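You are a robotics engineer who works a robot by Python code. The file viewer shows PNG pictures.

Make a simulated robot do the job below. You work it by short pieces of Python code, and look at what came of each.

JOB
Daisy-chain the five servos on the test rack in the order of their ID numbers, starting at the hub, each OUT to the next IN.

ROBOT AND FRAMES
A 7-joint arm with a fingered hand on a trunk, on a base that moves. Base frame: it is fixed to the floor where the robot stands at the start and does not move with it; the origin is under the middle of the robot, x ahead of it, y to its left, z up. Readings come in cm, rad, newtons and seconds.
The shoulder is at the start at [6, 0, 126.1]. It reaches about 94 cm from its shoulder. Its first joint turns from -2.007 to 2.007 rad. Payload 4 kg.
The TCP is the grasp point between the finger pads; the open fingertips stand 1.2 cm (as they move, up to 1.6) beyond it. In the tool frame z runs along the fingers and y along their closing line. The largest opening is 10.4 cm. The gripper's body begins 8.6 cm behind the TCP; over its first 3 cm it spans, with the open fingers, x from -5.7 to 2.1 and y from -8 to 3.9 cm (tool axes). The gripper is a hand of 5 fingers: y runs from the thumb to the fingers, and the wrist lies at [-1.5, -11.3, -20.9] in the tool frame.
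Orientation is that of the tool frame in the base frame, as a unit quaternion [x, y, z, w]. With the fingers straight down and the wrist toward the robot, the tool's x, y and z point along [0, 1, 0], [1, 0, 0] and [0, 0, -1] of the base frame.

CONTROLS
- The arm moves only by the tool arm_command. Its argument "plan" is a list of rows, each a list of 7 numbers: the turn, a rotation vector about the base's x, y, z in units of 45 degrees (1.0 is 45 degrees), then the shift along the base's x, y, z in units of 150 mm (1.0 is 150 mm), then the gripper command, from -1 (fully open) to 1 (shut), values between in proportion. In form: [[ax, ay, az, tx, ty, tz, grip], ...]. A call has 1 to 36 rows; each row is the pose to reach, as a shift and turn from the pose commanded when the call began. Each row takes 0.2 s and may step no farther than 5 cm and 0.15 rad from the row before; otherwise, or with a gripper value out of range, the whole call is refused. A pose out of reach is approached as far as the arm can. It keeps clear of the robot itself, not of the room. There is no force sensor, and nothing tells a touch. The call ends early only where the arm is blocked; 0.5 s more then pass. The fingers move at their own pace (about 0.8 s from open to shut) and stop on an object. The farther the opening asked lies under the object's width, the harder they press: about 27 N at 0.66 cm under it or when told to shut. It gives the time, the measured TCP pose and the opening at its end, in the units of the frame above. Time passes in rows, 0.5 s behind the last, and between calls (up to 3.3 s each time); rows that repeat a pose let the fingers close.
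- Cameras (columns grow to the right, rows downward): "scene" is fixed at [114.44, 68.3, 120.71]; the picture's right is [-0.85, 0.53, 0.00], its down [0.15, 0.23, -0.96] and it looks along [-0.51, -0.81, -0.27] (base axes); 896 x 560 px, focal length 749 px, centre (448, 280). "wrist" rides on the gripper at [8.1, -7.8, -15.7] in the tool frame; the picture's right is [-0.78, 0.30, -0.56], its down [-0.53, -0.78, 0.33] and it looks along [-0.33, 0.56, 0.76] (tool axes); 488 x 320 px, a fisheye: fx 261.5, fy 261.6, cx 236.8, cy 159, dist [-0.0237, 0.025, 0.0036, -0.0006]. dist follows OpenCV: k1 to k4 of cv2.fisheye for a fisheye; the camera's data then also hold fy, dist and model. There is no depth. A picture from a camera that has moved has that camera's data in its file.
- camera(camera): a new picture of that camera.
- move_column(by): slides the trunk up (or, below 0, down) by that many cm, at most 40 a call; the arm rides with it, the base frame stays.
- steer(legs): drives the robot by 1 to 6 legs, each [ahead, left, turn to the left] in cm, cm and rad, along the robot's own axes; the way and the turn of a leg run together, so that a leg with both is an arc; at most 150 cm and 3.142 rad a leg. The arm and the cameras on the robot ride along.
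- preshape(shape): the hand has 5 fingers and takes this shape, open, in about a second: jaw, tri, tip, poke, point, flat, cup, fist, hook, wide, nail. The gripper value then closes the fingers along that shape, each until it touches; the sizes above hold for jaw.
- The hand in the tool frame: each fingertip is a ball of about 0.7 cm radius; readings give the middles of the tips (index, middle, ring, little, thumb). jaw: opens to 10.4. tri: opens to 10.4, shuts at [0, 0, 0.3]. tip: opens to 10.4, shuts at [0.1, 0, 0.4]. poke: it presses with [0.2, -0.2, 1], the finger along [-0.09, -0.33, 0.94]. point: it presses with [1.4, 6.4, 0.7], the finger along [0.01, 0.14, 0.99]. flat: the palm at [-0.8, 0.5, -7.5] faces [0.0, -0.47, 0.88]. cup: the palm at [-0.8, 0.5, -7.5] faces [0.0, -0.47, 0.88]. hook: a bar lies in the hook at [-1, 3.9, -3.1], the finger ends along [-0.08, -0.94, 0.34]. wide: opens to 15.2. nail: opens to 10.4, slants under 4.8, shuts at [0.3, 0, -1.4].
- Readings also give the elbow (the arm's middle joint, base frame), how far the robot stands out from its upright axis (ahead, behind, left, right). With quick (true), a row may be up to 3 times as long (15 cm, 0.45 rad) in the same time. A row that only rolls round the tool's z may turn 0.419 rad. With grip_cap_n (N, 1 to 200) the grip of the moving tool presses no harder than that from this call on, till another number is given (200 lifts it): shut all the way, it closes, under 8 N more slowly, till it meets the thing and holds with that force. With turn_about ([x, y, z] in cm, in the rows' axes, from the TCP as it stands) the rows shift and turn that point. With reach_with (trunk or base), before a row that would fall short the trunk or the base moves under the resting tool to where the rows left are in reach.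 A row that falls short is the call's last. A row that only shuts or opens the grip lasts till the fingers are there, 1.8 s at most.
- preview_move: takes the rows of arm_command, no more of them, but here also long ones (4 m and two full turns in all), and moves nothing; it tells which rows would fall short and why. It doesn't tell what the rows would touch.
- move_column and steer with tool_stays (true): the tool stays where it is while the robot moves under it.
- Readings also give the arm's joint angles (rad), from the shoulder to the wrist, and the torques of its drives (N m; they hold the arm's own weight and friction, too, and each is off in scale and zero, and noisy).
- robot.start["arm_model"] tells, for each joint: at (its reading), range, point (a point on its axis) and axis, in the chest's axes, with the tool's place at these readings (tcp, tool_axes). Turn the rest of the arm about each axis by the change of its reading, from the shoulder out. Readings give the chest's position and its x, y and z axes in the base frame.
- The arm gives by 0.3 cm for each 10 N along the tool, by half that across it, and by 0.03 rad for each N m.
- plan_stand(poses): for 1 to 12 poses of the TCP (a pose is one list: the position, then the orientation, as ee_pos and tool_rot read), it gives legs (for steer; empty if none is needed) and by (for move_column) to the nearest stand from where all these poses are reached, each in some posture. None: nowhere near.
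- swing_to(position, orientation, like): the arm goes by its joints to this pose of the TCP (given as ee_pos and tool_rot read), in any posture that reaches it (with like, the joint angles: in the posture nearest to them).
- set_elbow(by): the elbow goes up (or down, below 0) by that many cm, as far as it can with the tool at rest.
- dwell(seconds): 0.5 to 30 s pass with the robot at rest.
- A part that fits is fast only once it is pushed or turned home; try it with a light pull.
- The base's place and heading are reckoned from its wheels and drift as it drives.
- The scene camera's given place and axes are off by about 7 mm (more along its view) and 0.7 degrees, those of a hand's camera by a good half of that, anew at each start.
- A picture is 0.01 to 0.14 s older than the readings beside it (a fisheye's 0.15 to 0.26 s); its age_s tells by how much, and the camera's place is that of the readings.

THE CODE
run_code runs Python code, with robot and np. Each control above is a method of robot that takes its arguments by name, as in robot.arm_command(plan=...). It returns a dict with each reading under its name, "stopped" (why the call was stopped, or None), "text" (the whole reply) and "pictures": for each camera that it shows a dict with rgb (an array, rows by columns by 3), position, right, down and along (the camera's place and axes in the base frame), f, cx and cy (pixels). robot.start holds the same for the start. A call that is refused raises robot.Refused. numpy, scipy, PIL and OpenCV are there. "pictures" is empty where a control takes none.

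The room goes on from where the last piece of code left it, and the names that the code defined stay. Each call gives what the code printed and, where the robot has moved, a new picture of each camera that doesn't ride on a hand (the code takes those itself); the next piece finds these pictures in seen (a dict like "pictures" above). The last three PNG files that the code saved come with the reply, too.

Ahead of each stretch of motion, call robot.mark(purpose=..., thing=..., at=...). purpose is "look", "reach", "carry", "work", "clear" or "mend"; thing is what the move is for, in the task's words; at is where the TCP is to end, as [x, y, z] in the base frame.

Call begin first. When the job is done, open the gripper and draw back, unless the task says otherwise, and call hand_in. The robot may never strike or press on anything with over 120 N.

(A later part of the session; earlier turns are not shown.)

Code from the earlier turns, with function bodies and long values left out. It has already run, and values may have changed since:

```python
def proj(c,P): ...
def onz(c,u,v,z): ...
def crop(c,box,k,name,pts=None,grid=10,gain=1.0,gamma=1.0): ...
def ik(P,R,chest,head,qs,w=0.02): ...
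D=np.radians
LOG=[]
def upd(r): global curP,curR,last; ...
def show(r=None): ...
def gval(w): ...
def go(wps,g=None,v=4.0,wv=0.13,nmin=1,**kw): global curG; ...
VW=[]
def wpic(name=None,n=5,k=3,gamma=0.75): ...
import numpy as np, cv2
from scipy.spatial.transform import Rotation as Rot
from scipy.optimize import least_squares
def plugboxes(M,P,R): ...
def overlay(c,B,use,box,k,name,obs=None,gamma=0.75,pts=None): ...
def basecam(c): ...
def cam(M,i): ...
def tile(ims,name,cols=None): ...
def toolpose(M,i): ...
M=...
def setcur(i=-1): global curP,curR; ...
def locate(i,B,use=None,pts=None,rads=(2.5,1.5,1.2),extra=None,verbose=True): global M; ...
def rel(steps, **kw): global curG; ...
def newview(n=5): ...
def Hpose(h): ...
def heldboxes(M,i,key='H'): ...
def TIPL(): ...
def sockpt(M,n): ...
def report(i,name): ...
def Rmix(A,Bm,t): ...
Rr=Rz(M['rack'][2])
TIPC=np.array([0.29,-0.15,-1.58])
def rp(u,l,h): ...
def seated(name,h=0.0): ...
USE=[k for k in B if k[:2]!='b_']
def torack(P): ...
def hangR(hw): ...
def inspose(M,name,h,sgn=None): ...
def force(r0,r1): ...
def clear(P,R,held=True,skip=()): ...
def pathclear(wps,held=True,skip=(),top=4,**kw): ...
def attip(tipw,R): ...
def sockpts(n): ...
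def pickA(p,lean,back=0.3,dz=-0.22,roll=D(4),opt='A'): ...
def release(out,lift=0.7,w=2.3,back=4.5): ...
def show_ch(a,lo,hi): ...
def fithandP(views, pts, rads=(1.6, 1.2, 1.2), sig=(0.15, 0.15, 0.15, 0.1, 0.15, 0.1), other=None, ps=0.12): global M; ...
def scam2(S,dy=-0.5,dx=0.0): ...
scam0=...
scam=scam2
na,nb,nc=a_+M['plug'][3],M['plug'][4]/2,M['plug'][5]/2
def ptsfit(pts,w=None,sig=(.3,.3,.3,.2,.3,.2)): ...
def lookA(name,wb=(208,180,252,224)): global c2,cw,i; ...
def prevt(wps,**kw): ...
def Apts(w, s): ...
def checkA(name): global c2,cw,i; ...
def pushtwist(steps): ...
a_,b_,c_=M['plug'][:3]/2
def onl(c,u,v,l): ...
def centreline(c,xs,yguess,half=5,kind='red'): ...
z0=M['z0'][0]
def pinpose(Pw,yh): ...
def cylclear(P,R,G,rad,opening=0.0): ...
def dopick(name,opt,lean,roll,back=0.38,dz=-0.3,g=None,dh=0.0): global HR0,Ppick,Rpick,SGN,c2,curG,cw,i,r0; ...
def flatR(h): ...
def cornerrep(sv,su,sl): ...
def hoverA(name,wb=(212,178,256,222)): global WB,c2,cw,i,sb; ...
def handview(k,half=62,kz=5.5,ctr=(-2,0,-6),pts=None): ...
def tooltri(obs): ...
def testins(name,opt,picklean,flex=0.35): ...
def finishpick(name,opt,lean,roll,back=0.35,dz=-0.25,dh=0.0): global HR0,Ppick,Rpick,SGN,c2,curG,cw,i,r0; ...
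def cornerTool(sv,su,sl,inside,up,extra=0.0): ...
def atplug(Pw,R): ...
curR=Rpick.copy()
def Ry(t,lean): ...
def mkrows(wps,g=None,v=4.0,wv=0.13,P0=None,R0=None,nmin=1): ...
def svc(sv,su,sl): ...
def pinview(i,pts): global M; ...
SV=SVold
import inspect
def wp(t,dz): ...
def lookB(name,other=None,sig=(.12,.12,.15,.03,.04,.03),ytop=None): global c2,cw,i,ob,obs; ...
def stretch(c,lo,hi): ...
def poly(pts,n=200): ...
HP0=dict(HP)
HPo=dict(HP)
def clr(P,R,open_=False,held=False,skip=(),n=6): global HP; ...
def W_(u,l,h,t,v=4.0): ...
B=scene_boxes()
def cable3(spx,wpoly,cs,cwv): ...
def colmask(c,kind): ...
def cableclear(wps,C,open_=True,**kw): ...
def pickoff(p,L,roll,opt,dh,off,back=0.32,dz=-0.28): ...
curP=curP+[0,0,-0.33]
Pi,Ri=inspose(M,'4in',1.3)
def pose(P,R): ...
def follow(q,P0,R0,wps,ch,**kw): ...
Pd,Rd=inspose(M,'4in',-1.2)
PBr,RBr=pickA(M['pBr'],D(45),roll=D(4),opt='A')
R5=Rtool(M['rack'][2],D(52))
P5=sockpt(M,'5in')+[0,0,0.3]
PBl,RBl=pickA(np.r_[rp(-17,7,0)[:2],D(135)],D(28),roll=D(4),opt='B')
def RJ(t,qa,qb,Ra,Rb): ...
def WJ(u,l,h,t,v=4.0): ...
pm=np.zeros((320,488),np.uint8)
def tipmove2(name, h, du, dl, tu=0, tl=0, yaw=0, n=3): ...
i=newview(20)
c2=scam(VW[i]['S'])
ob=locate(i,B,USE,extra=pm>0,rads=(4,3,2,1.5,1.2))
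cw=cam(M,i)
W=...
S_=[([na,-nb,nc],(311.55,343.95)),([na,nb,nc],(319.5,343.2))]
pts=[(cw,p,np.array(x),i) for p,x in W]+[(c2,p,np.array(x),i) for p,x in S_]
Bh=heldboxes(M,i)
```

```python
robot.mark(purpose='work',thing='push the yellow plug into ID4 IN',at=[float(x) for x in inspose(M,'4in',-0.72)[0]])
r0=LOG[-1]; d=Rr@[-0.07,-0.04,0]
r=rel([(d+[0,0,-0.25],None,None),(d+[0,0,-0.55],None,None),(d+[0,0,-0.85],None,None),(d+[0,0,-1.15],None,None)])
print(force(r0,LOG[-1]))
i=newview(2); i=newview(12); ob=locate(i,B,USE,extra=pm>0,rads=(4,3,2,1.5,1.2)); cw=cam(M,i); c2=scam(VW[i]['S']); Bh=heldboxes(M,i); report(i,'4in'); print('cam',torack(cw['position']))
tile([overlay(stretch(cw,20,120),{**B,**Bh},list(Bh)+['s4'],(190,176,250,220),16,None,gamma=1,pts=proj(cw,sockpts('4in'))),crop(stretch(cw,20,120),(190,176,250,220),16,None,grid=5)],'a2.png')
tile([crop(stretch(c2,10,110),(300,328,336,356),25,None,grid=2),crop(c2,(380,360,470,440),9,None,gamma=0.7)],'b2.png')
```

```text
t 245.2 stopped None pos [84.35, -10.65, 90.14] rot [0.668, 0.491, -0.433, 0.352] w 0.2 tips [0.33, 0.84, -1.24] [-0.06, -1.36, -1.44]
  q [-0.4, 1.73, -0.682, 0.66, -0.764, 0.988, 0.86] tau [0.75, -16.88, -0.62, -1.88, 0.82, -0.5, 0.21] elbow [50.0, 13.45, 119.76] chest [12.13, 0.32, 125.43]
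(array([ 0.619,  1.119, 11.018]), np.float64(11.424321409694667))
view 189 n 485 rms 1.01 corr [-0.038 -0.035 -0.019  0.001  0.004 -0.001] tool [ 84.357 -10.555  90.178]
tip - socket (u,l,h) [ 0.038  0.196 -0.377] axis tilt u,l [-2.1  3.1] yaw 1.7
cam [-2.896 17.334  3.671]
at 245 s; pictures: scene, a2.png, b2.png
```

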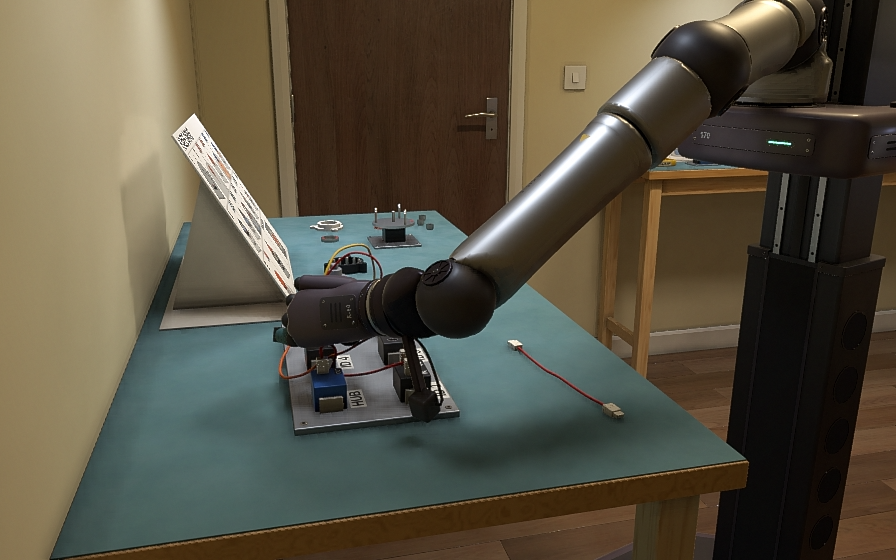

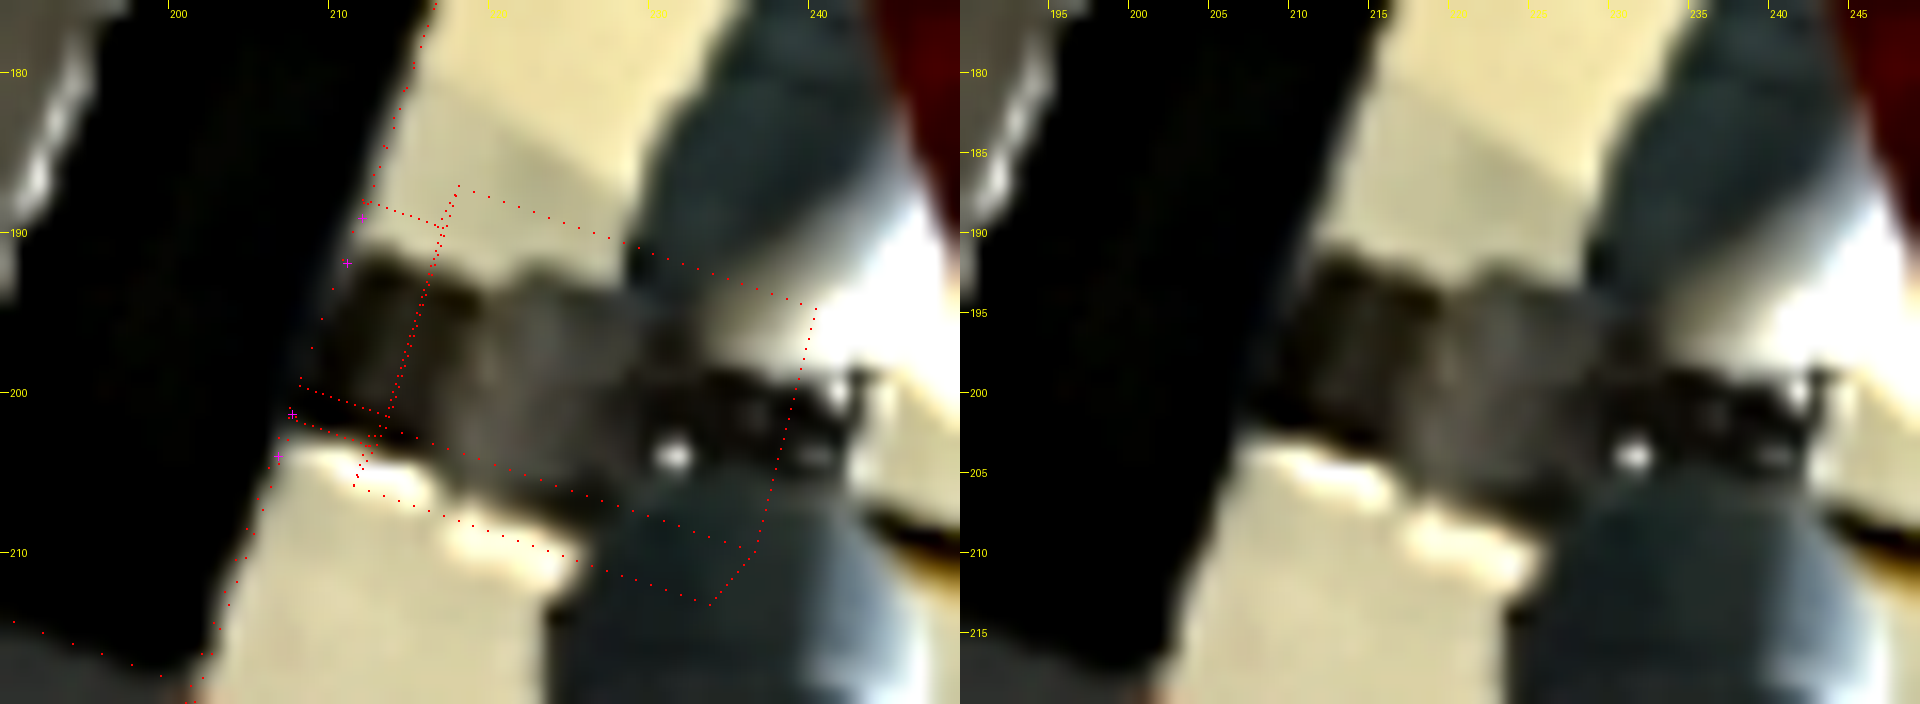

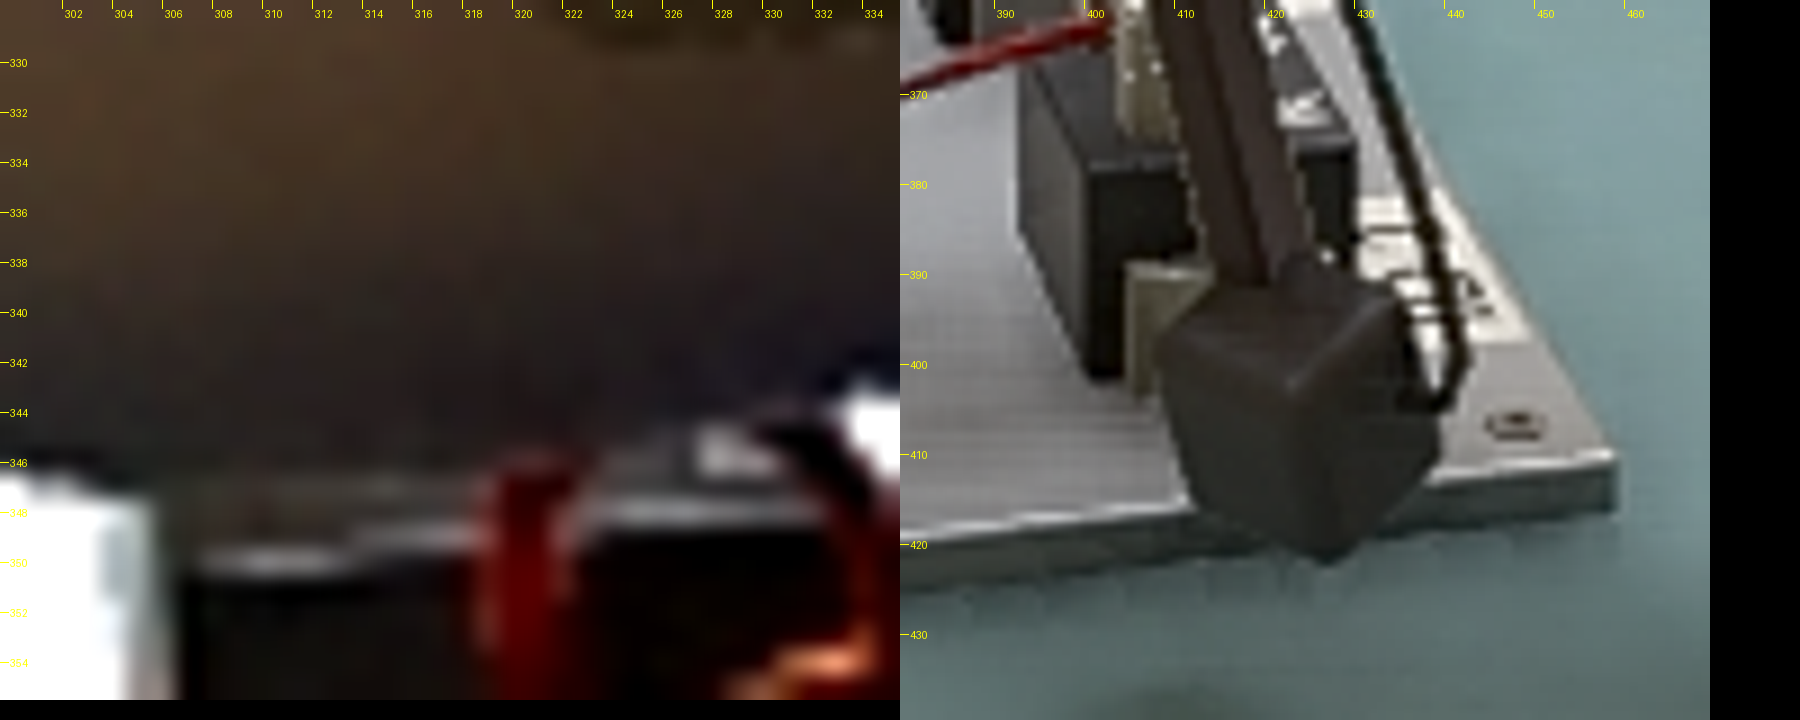

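```python
d=Rr@[-0.1,-0.2,0]
r=rel([(d*0.6+[0,0,0.05],None,None),(d+[0,0,-0.05],None,None),(d+[0,0,-0.18],None,None)])
print(force(r0,LOG[-1]))
def seeB(name,tag,box=(190,176,250,220)):
    global i,cw,c2,ob,Bh
    i=newview(2); i=newview(12); ob=locate(i,B,USE,extra=pm>0,rads=(4,3,2,1.5,1.2)); cw=cam(M,i); c2=scam(VW[i]['S']); Bh=heldboxes(M,i); report(i,name); print('cam',torack(cw['position']))
    tile([overlay(stretch(cw,10,130),{**B,'s':seated(name)},['s','s'+name[0]],box,16,None,gamma=0.9,pts=proj(cw,sockpts(name))),crop(stretch(cw,10,130),box,16,None,grid=5,gamma=0.9)],tag)
seeB('4in','a3.png')
```

```text
t 246.1 stopped None pos [84.39, -10.68, 90.2] rot [0.668, 0.492, -0.433, 0.353] w 0.17 tips [0.33, 0.84, -1.24] [-0.06, -1.36, -1.44]
  q [-0.4, 1.73, -0.684, 0.663, -0.764, 0.983, 0.866] tau [1.42, -14.65, 0.11, -1.32, 1.34, -0.61, 0.21] elbow [49.86, 13.62, 119.68] chest [12.11, 0.34, 125.43]
(array([ 0.57 ,  2.193, 14.323]), np.float64(14.76016349216586))
view 191 n 480 rms 1.01 corr [ 0.014 -0.026 -0.03   0.002  0.001 -0.001] tool [ 84.357 -10.582  90.121]
tip - socket (u,l,h) [ 0.045  0.176 -0.431] axis tilt u,l [-2.1  3.3] yaw 1.8
cam [-2.912 17.303  3.661]
at 246 s; pictures: scene, a3.png
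```

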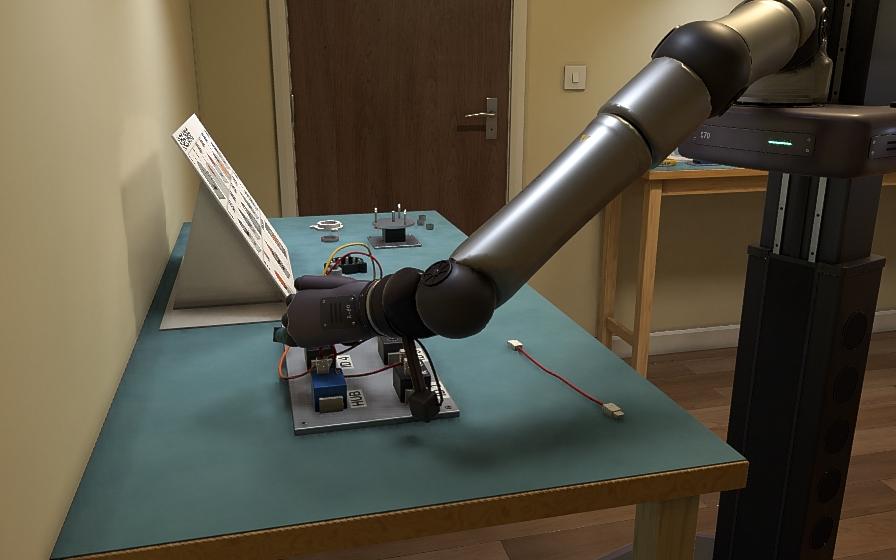

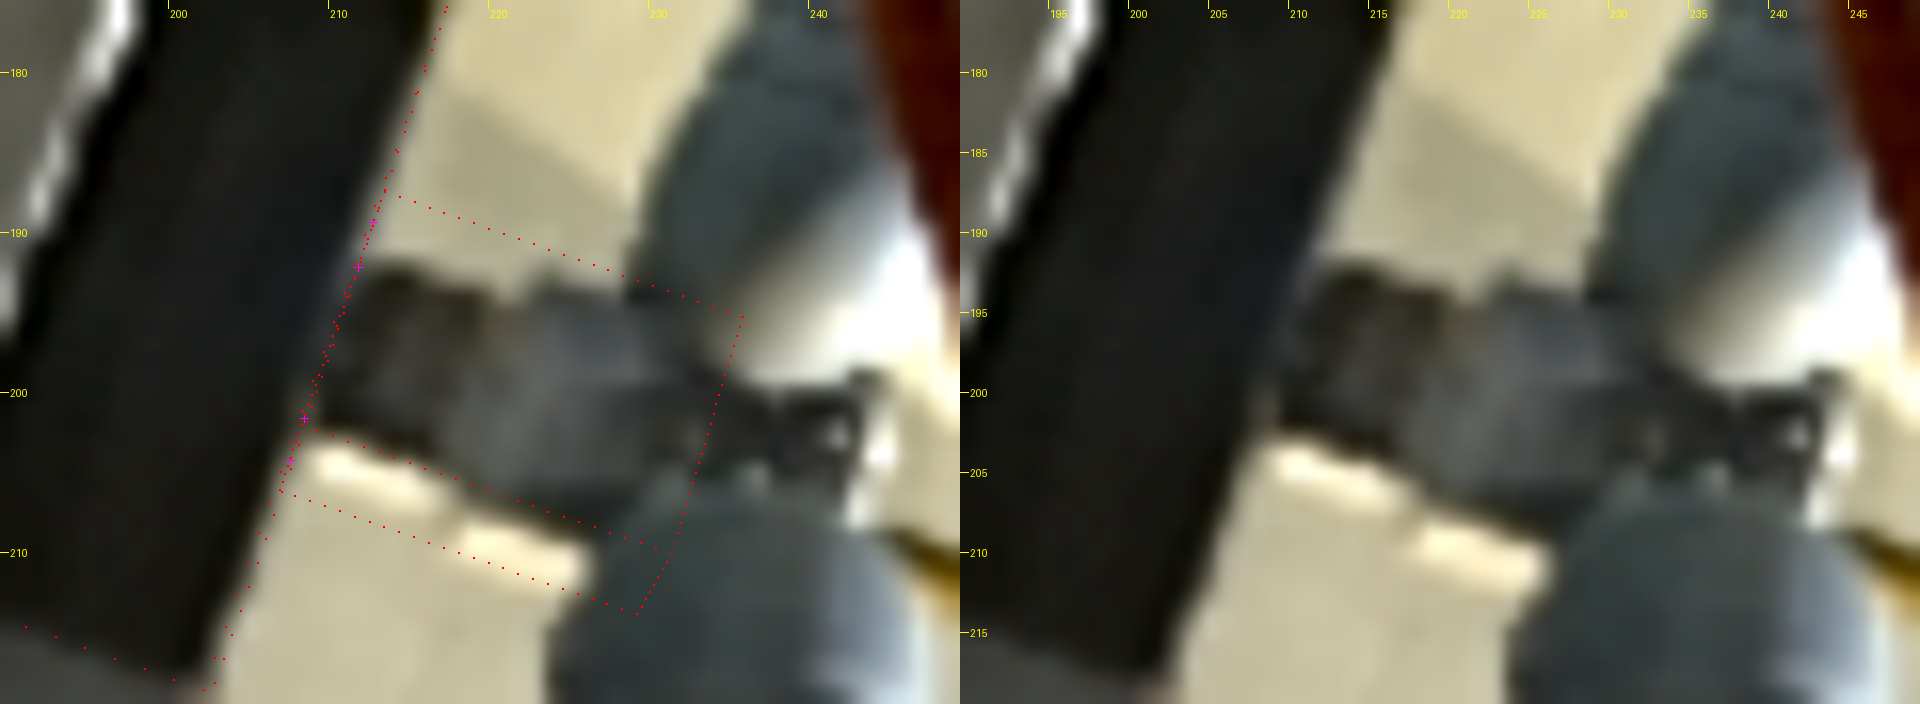

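```python
robot.mark(purpose='mend',thing='yellow plug at ID4 IN (aim anew)',at=[float(x) for x in curP+[0,0,0.6]])
d=Rr@[0.08,0.15,0]
r=rel([(d*0.5+[0,0,0.55],None,None),(d+[0,0,1.05],None,None)]); print(force(r0,LOG[-1]))
i=newview(2); i=newview(24); ob=locate(i,B,USE,extra=pm>0,rads=(4,3,2,1.5,1.2)); cw=cam(M,i); c2=scam(VW[i]['S']); Bh=heldboxes(M,i); report(i,'4in')
tile([overlay(stretch(cw,20,120),{**B,**Bh},list(Bh)+['s4'],(186,176,246,220),16,None,gamma=1,pts=proj(cw,sockpts('4in'))),overlay(stretch(c2,15,110),{**B,**Bh},list(Bh)+['s4'],(300,328,336,356),25,None,gamma=1,pts=proj(c2,sockpts('4in')))],'a4.png')
tile([crop(stretch(cw,20,120),(194,180,246,216),19,None,grid=2),crop(stretch(c2,15,100),(304,335,328,353),38,None,grid=1)],'b4.png')
```

```text
t 247.1 stopped None pos [84.13, -10.78, 90.66] rot [0.667, 0.493, -0.436, 0.35] w 0.08 tips [0.44, 0.64, -1.18] [0.13, -1.29, -1.4]
  q [-0.41, 1.709, -0.684, 0.696, -0.764, 0.972, 0.864] tau [-0.56, -23.68, -4.76, -3.75, -0.87, 0.74, 0.01] elbow [49.85, 13.84, 120.66] chest [12.26, 0.14, 125.26]
(array([ 1.109, -0.658, -0.977]), np.float64(-0.3993334362328851))
view 193 n 519 rms 0.95 corr [-0.068 -0.039 -0.006  0.002  0.002 -0.002] tool [ 84.166 -10.767  90.571]
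tip - socket (u,l,h) [-0.086 -0.063  0.018] axis tilt u,l [-2.4  3.1] yaw 1.5
at 249 s; pictures: scene, a4.png, b4.png
```

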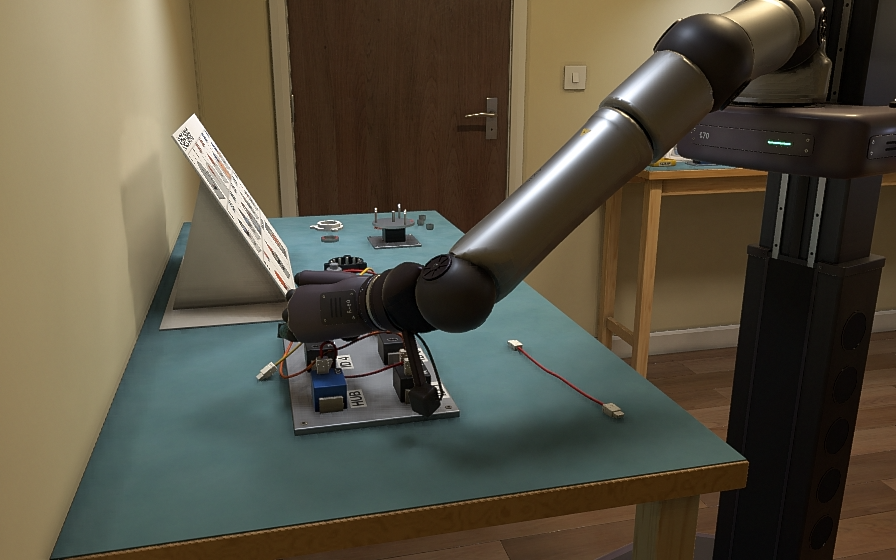

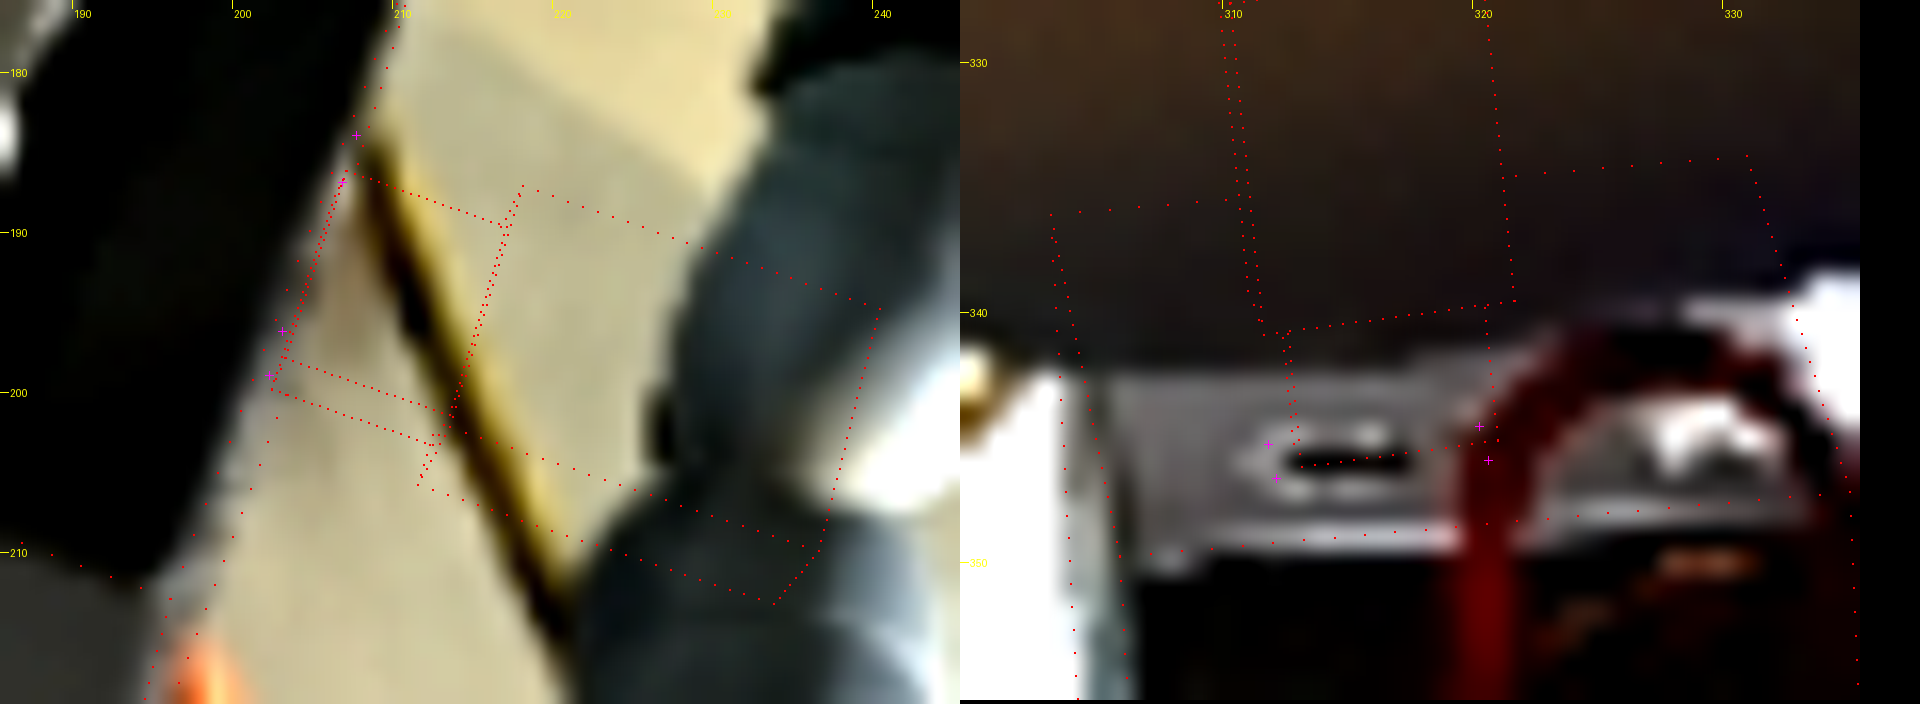

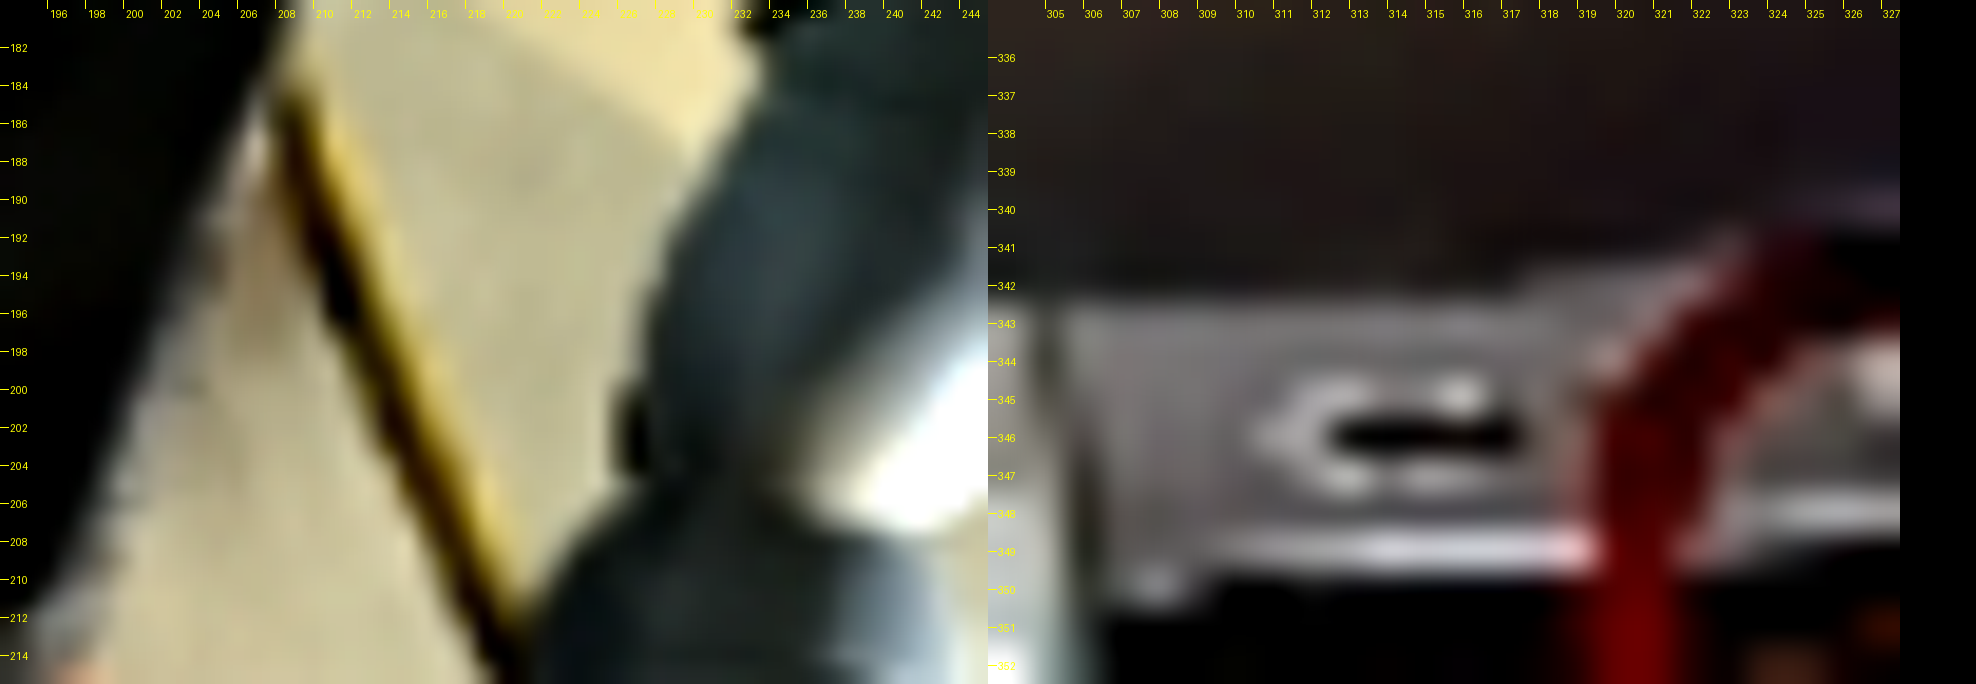

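```python
c0=scam0(VW[i]['S'])
tile([crop(c0,(245,335,315,395),14,None,grid=5,gamma=0.8),crop(cw,(0,0,488,320),2,None,grid=50,gamma=0.7)],'a5.png')
crop(c0,(250,358,282,388),28,'b5.png',grid=2,gamma=1.0)
for px in [(262,378),(272,368)]:
    for h in (0.35,1.5): print(px,h,torack(onz(c0,*px,z0+h)).round(1))
```

```text
(262, 378) 0.35 [11.3  1.7  0.3]
(262, 378) 1.5 [11.2  4.4  1.5]
(272, 368) 0.35 [10.1 -1.   0.3]
(272, 368) 1.5 [10.1  1.7  1.5]
at 249 s; pictures: a5.png, b5.png
```

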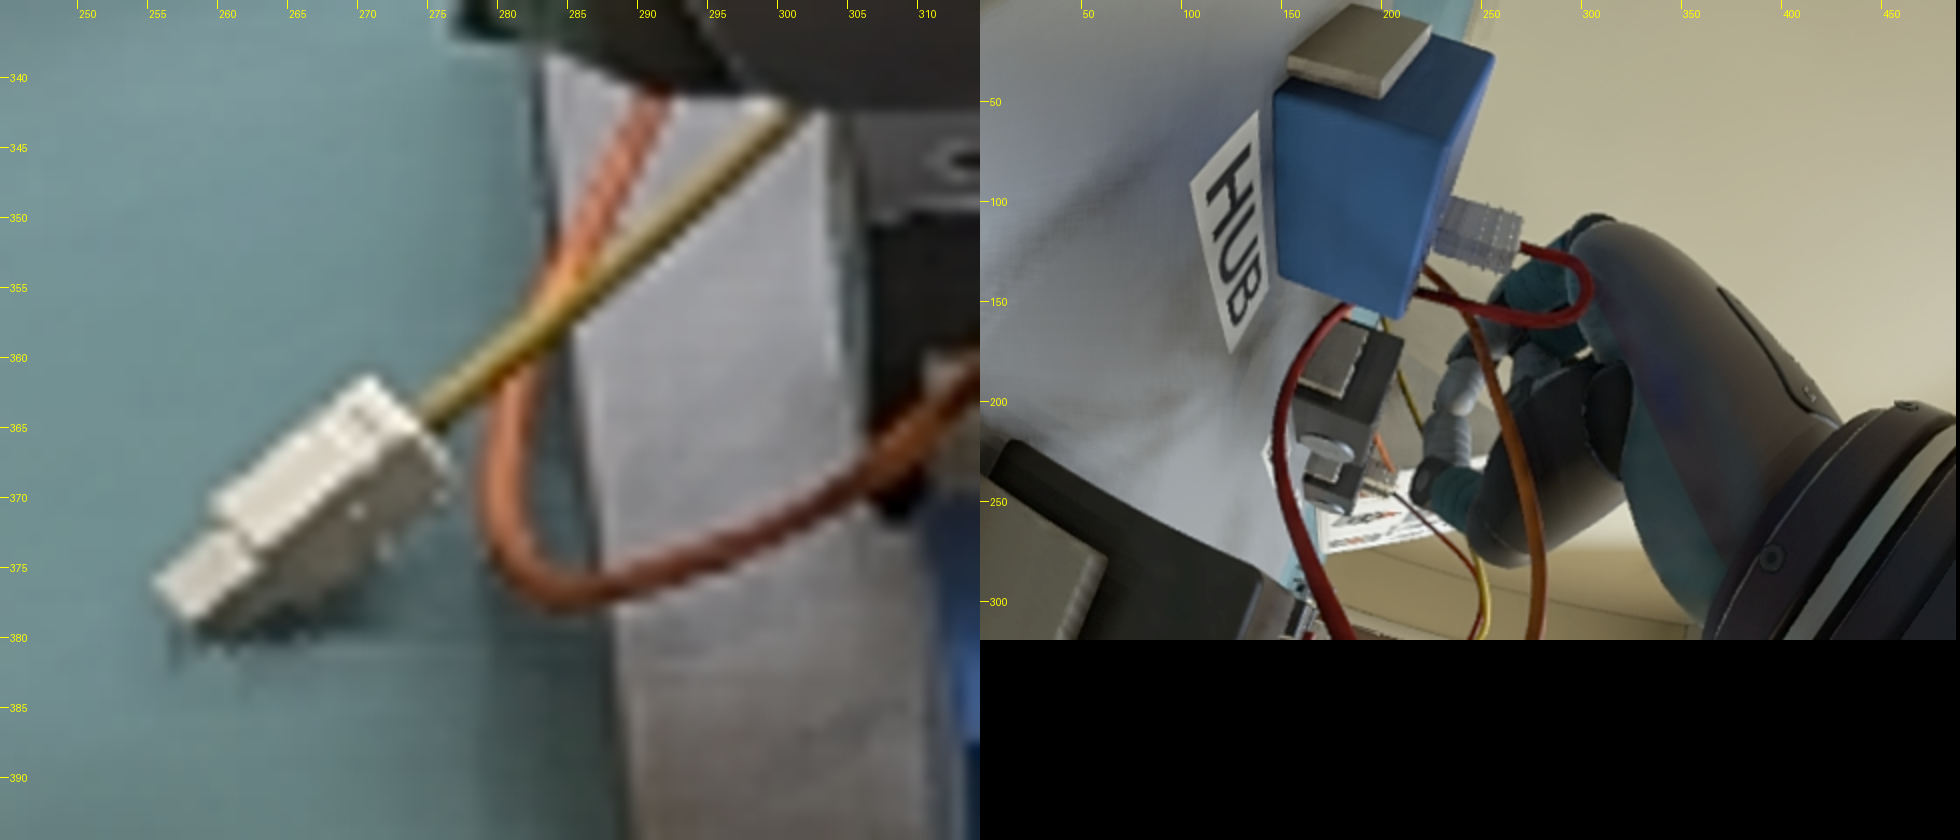

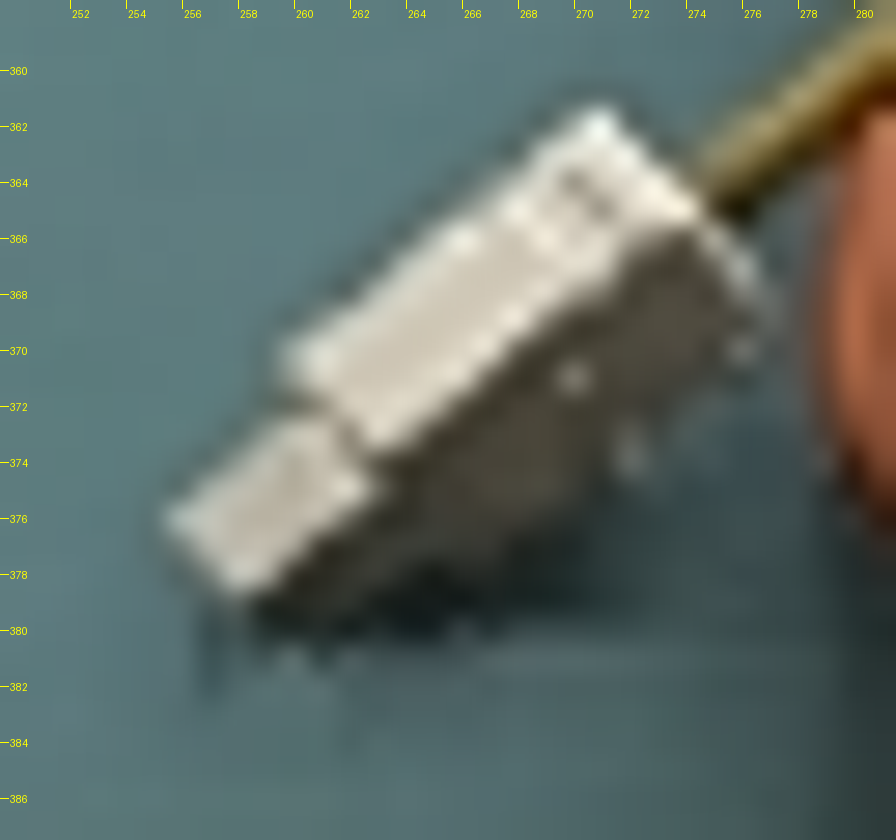

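```python
def freepose(x): return x[:3],Rot.from_euler('ZYX',x[3:6]).as_matrix()
def corners(x):
    P,R=freepose(x); return np.array([P+R@[sa*a_,sb_*b_,sc*c_] for sa in(-1,1) for sb_ in(-1,1) for sc in(-1,1)]+[P+R@[na,sb_*nb,sc*nc] for sb_ in(-1,1) for sc in(-1,1)])
def fitfree(obs_,x0,ontable=True,sig=(2,2,2,1,1,1)):
    x0=np.array(x0,float)
    def f(x):
        P,R=freepose(x); o=[(proj(c,P+R@np.array(p))[0]-px)/0.35 for c,p,px in obs_]
        if ontable: o.append([(corners(x)[:,2].min()-z0)/0.03])
        return np.r_[np.concatenate(o),(x-x0)/sig]
    s=least_squares(f,x0); print('centre',torack(s.x[:3]).round(2),'hd',np.degrees(s.x[3]-M['rack'][2]).round(1),'pitch,roll',np.degrees(s.x[4:]).round(1),'res',(s.fun[:2*len(obs_)]*.35).round(1)); return s.x
OB=[(c0,[-a_,-b_,c_],(270.8,361.3)),(c0,[-a_,b_,c_],(274.2,365.3)),(c0,[a_,-b_,c_],(259.5,370.3)),(c0,[a_,b_,c_],(262.7,373.8)),(c0,[na,-nb,nc],(255.5,376.0)),(c0,[na,nb,nc],(258.0,378.7)),(c0,[-a_,b_,-c_],(277.0,369.3))]
XF=fitfree(OB,np.r_[rp(10.5,0.5,0.9),D(5),D(28),0])
Bf=dict(zip(('bF','nF'),plugboxes(M,*freepose(XF))))
overlay(c0,Bf,list(Bf),(250,358,282,388),28,'b6.png',gamma=1.0)
Pf,Rf=freepose(XF)
def freegrip(x,rl,back=0.3,depth=0.0,dy=0.0):
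    # rl: lean of the fingers toward the nose, from the plug's downward normal
    Pf,Rf=freepose(x); y=-Rf[:,1]; z=-Rf[:,2]*np.cos(rl)+Rf[:,0]*np.sin(rl); R=np.array([np.cross(y,z),y,z]).T
    return Pf+Rf@[-back,dy,depth]-R@TIPC,R
for rl in (20,28,36,45):
    P,R=freegrip(XF,D(rl)); print(rl,(Rr.T@R[:,1]).round(2),(Rr.T@R[:,2]).round(2),clr(P,R,True,n=7))
```

```text
centre [10.5   0.83  0.94] hd 16.2 pitch,roll [30.2 -2.1] res [-0.1  0.3 -0.2 -0.2 -0.   0.  -0.   0.2  0.1 -0.3  0.1 -0.1  0.2 -0. ]
20 [ 0.3  -0.95  0.03] [-0.16 -0.08 -0.98] [('thumb', 0.2, 'table'), ('idx', 0.2, 'table'), ('dip', 0.3, 'table'), ('lpip', 0.8, 's4'), ('tip', 0.9, 'plate'), ('ldip', 0.9, 's4'), ('rdip', 1.0, 's4')]
28 [ 0.3  -0.95  0.03] [-0.03 -0.04 -1.  ] [('lpip', 0.1, 's4'), ('thumb', 0.2, 'table'), ('idx', 0.2, 'table'), ('ldip', 0.3, 's4'), ('dip', 0.3, 'table'), ('rdip', 0.6, 's4'), ('rpip', 0.8, 's4')]
36 [ 0.3  -0.95  0.03] [ 0.1   0.   -0.99] [('lpip', -0.6, 's4'), ('ldip', -0.3, 's4'), ('thumb', 0.1, 'table'), ('idx', 0.2, 'table'), ('rdip', 0.3, 's4'), ('dip', 0.3, 'table'), ('rpip', 0.6, 's4')]
45 [ 0.3  -0.95  0.03] [ 0.25  0.05 -0.97] [('ldip', -1.0, 's4'), ('lpip', -0.9, 's4'), ('rdip', 0.0, 's4'), ('thumb', 0.1, 'table'), ('idx', 0.2, 'table'), ('rpip', 0.4, 's4'), ('dip', 0.4, 'table')]
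at 249 s; pictures: b6.png
```

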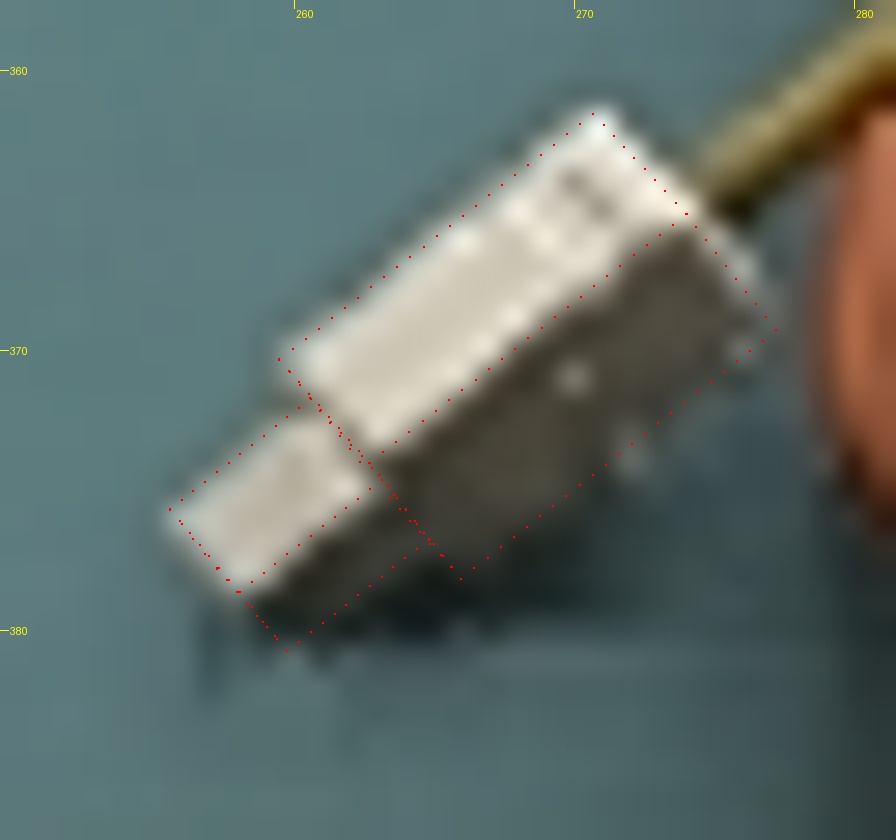

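```python
qn=np.array(last['joint angles']); ch=np.array(last['chest position']); setcur(i)
Pg,Rg=freegrip(XF,D(25)); Ph=Pg+[0,0,4.0]
best=None
for seed in ([-0.4,1.4,-0.5,1.0,-0.5,-0.3,1.5],[-0.4,1.5,-0.6,0.9,0.3,-0.6,2.0],[-0.4,1.4,-0.5,1.0,-1.5,0.6,2.5]):
    q,e=ik(Ph,Rg,ch,0.0,np.array(seed)); print(q.round(2),round(e,3))
wps=[(curP+Rr@[0,0.3,2.2],Rmix(curR,Rg,0.1),2.0),(rp(7.5,1.5,9.5),Rmix(curR,Rg,0.55),3.0),(Ph+[0,0,1.8],Rmix(curR,Rg,0.93),3.0),(Ph,Rg,1.5)]
print(follow(qn,curP,curR,wps+[(Pg,Rg)],ch)[1]); HP=HPo; pathclear(wps,held=False); HP=HP0; print(prevt(wps+[(Pg,Rg)]))
Pi2,Ri2=Pi,Ri
```

```text
[ 0.    1.78 -0.14  0.03 -0.54  1.41  1.68] 2.318
[-0.01  1.78 -0.57  0.03 -0.11  1.41  1.67] 2.318
[ 0.01  1.78  0.32  0.03 -1.01  1.42  1.68] 2.318
q [ 0.02  1.84  0.67  0.03 -1.36  1.37  1.72] max q2 1.84 max|q6| 1.50 max|q5| 1.36 err 3.11
rows 13 [('thumb', (2.9, 's4', 13)), ('rdip', (3.6, 's4', 13)), ('idx', (3.7, 's4', 1)), ('rpip', (3.7, 's4', 13)), ('mdip', (3.7, 's4', 13)), ('tip', (3.9, 's4', 13))]
(14, 'would fall short: row 7, 8, 9, 10, 11, 12, 13, 14 (row 7: joint 4 at its end (1 is at the shoulder); short by 0.8 cm and 0.105 rad; no clear posture reaches the last pose from here; it does with the base 10.0 cm ahead and 0.0 to the left; it does with the tool turned by [0.0, -0.524, 0.017] rad about the base axes; with reach_wi')
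at 249 s; pictures: scene
```

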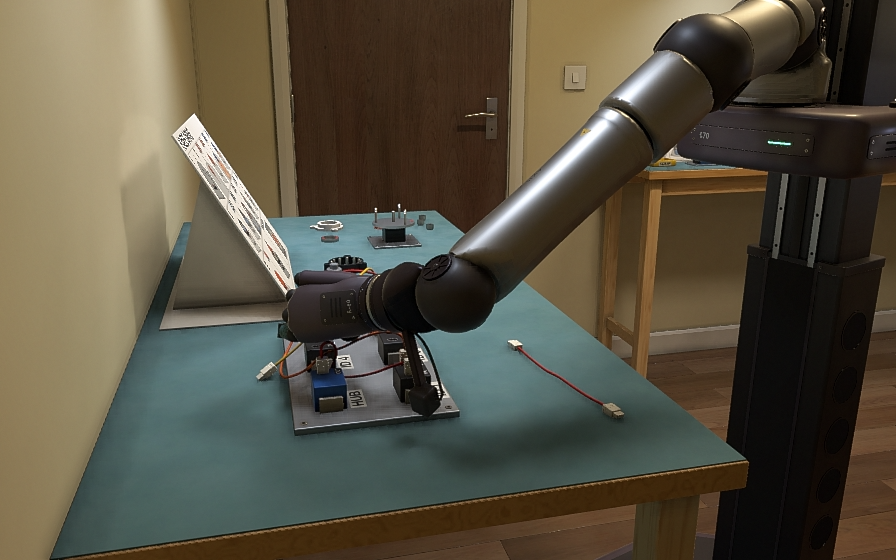

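```python
for dx,dz in ((6,0),(8,0),(10,0),(12,0),(6,-8)):
    c_h=ch+[dx,0,dz]; out=[]
    for nm,P,R,seed in [('grip',Pg,Rg,[-0.4,1.4,-0.5,1.0,-0.5,0.8,1.5]),('4in',Pd,Rd,[-0.5,1.7,-0.7,0.9,-0.6,0.9,0.7]),('Br',PBr,RBr,[-0.8,1.6,-0.9,1.9,-0.1,-0.2,0.9]),('5in',P5,R5,[0.1,1.45,-0.6,1.5,-0.96,-1.33,1.8]),('Bl',PBl,RBl,[-0.2,1.45,-0.65,1.6,-1.1,-1.3,1.2])]:
        q,e=ik(P,R,c_h,0.0,np.array(seed)); out.append('%s %s %.1f'%(nm,q.round(2).tolist(),e))
    print(dx,dz); print('   '+'\n   '.join(out))
for k,r in enumerate(LOG):
    if k and abs(r['chest position'][0]-LOG[k-1]['chest position'][0])>2: print(k,LOG[k-1]['clock'],r['clock'],LOG[k-1]['chest position'],r['chest position'],[ (kk,r[kk]) for kk in r if 'base' in kk])
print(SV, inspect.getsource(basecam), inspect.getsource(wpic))
```

```text
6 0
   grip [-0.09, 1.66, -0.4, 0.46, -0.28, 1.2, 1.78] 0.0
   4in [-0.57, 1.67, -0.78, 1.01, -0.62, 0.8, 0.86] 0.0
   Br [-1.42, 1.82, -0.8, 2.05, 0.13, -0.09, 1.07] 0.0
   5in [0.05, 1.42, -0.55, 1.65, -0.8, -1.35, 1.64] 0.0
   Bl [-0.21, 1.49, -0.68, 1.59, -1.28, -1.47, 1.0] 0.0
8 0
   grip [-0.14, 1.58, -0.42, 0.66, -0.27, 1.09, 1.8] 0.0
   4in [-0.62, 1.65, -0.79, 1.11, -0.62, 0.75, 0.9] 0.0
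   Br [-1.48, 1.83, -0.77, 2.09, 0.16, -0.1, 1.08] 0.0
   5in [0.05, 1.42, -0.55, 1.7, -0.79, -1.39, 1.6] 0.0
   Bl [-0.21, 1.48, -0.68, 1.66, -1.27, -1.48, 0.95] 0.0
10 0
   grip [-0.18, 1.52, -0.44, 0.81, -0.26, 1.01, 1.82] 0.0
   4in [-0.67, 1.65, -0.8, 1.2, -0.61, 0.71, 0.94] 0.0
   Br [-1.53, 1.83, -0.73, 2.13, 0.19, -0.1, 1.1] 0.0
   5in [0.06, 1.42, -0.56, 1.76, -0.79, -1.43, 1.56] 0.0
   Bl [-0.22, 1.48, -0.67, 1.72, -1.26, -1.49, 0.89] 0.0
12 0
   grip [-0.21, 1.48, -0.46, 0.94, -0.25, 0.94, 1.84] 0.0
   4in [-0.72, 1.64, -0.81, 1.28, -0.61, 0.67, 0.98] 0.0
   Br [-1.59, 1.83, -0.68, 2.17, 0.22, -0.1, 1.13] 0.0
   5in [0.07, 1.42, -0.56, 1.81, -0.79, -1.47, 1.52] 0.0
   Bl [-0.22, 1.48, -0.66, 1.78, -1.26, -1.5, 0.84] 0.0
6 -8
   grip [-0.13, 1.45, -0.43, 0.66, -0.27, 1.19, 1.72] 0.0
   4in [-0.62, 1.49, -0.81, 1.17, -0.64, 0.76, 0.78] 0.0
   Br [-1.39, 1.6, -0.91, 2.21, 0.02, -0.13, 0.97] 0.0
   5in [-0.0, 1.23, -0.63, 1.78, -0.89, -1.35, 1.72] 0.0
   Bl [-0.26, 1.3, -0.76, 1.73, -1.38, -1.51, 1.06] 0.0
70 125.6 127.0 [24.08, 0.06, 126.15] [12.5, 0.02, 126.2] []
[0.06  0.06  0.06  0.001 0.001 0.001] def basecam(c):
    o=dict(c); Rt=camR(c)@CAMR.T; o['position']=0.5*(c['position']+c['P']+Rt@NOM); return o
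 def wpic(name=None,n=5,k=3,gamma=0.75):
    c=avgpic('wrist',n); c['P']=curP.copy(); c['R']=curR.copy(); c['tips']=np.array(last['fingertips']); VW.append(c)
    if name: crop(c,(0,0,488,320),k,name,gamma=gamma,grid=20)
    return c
at 249 s; pictures: none, as the robot has not moved
```

```python
R1=Rmix(curR,Rg,0.5); P1=rp(3.0,0.5,10.5)
wps=[(curP+Rr@[0,0.2,2.2],Rmix(curR,Rg,0.12),2.0),(P1,R1,3.0)]
HP=HPo; pathclear(wps,held=False); HP=HP0; t=prevt(wps); print(t)
assert 'every' in t[1]
robot.mark(purpose='mend',thing='left plug of the yellow cable, fallen behind ID4',at=[float(x) for x in Pg])
r=go(wps,g=gval(2.3))
r=robot.steer(legs=[[8.0,0.0,0.0]]); upd(r); show()
i=newview(2); i=newview(8); ob=locate(i,B,USE,rads=(5,4,3,2,1.5,1.2)); cw=cam(M,i); c2=scam(VW[i]['S']); c0=scam0(VW[i]['S'])
Bf=dict(zip(('bF','nF'),plugboxes(M,*freepose(XF))))
tile([overlay(cw,{**B,**Bf},USE+list(Bf),(0,0,488,320),2.2,None,gamma=0.7,obs=ob),overlay(c0,Bf,list(Bf),(240,300,360,400),7,None,gamma=0.8)],'a7.png')
```

```text
rows 7 [('thumb', (2.9, 's4', 1)), ('idx', (3.3, 's4', 1)), ('thenar', (3.6, 'b_hub', 1)), ('tip', (3.7, 's4', 1)), ('cam', (3.7, 'plate', 1)), ('dip', (3.9, 's4', 1))]
(7, 'every row is in reach')
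t 251.4 stopped None pos [82.2, -9.74, 95.56] rot [0.907, 0.263, -0.263, 0.199] w 2.25 tips [0.26, 1.88, -1.45] [0.27, -1.88, -1.5]
  q [-0.323, 1.525, -0.585, 0.653, -0.48, 1.23, 1.223] tau [0.12, -23.93, -3.66, -5.27, -0.96, 0.42, -0.03] elbow [51.2, 11.01, 126.84] chest [12.29, 0.12, 125.27]
  rows 7 err [-0.05 -0.02 -0.04] [-0.01  0.04 -0.2 ]
t 252.9 stopped None pos [90.2, -9.88, 95.48] rot [0.906, 0.264, -0.264, 0.198] w 2.25 tips [0.26, 1.88, -1.45] [0.27, -1.88, -1.5]
  q [-0.321, 1.527, -0.585, 0.649, -0.48, 1.232, 1.222] tau [-1.1, -25.01, -4.01, -4.91, -1.0, 0.33, 0.04] elbow [59.2, 11.04, 126.97] chest [20.28, 0.22, 125.42]
view 195 n 315 rms 0.68 corr [ 0.085  0.127 -0.241 -0.     0.001 -0.002] tool [90.146 -9.678 95.601]
at 253 s; pictures: scene
```

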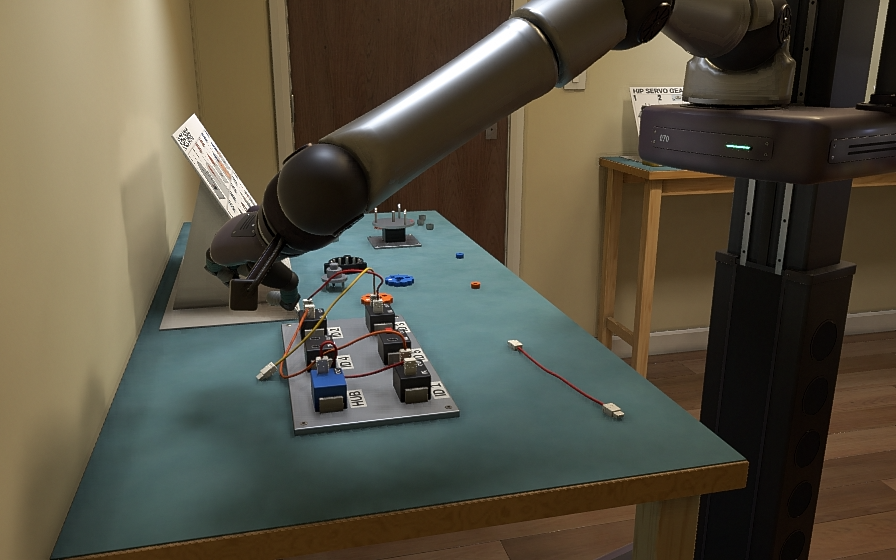

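```python
tile([overlay(cw,{**B,**Bf},USE+list(Bf),(0,0,488,320),2,None,gamma=0.7),overlay(c0,Bf,list(Bf),(240,255,400,400),4.5,None,gamma=0.8)],'a8.png')
a=proj(cw,XF[:3])[0].astype(int)
tile([overlay(cw,Bf,list(Bf),(a[0]-25,a[1]-22,a[0]+25,a[1]+22),16,None,gamma=0.8),crop(cw,(a[0]-25,a[1]-22,a[0]+25,a[1]+22),16,None,grid=5,gamma=0.8)],'b8.png')
```

```text
at 253 s; pictures: a8.png, b8.png
```

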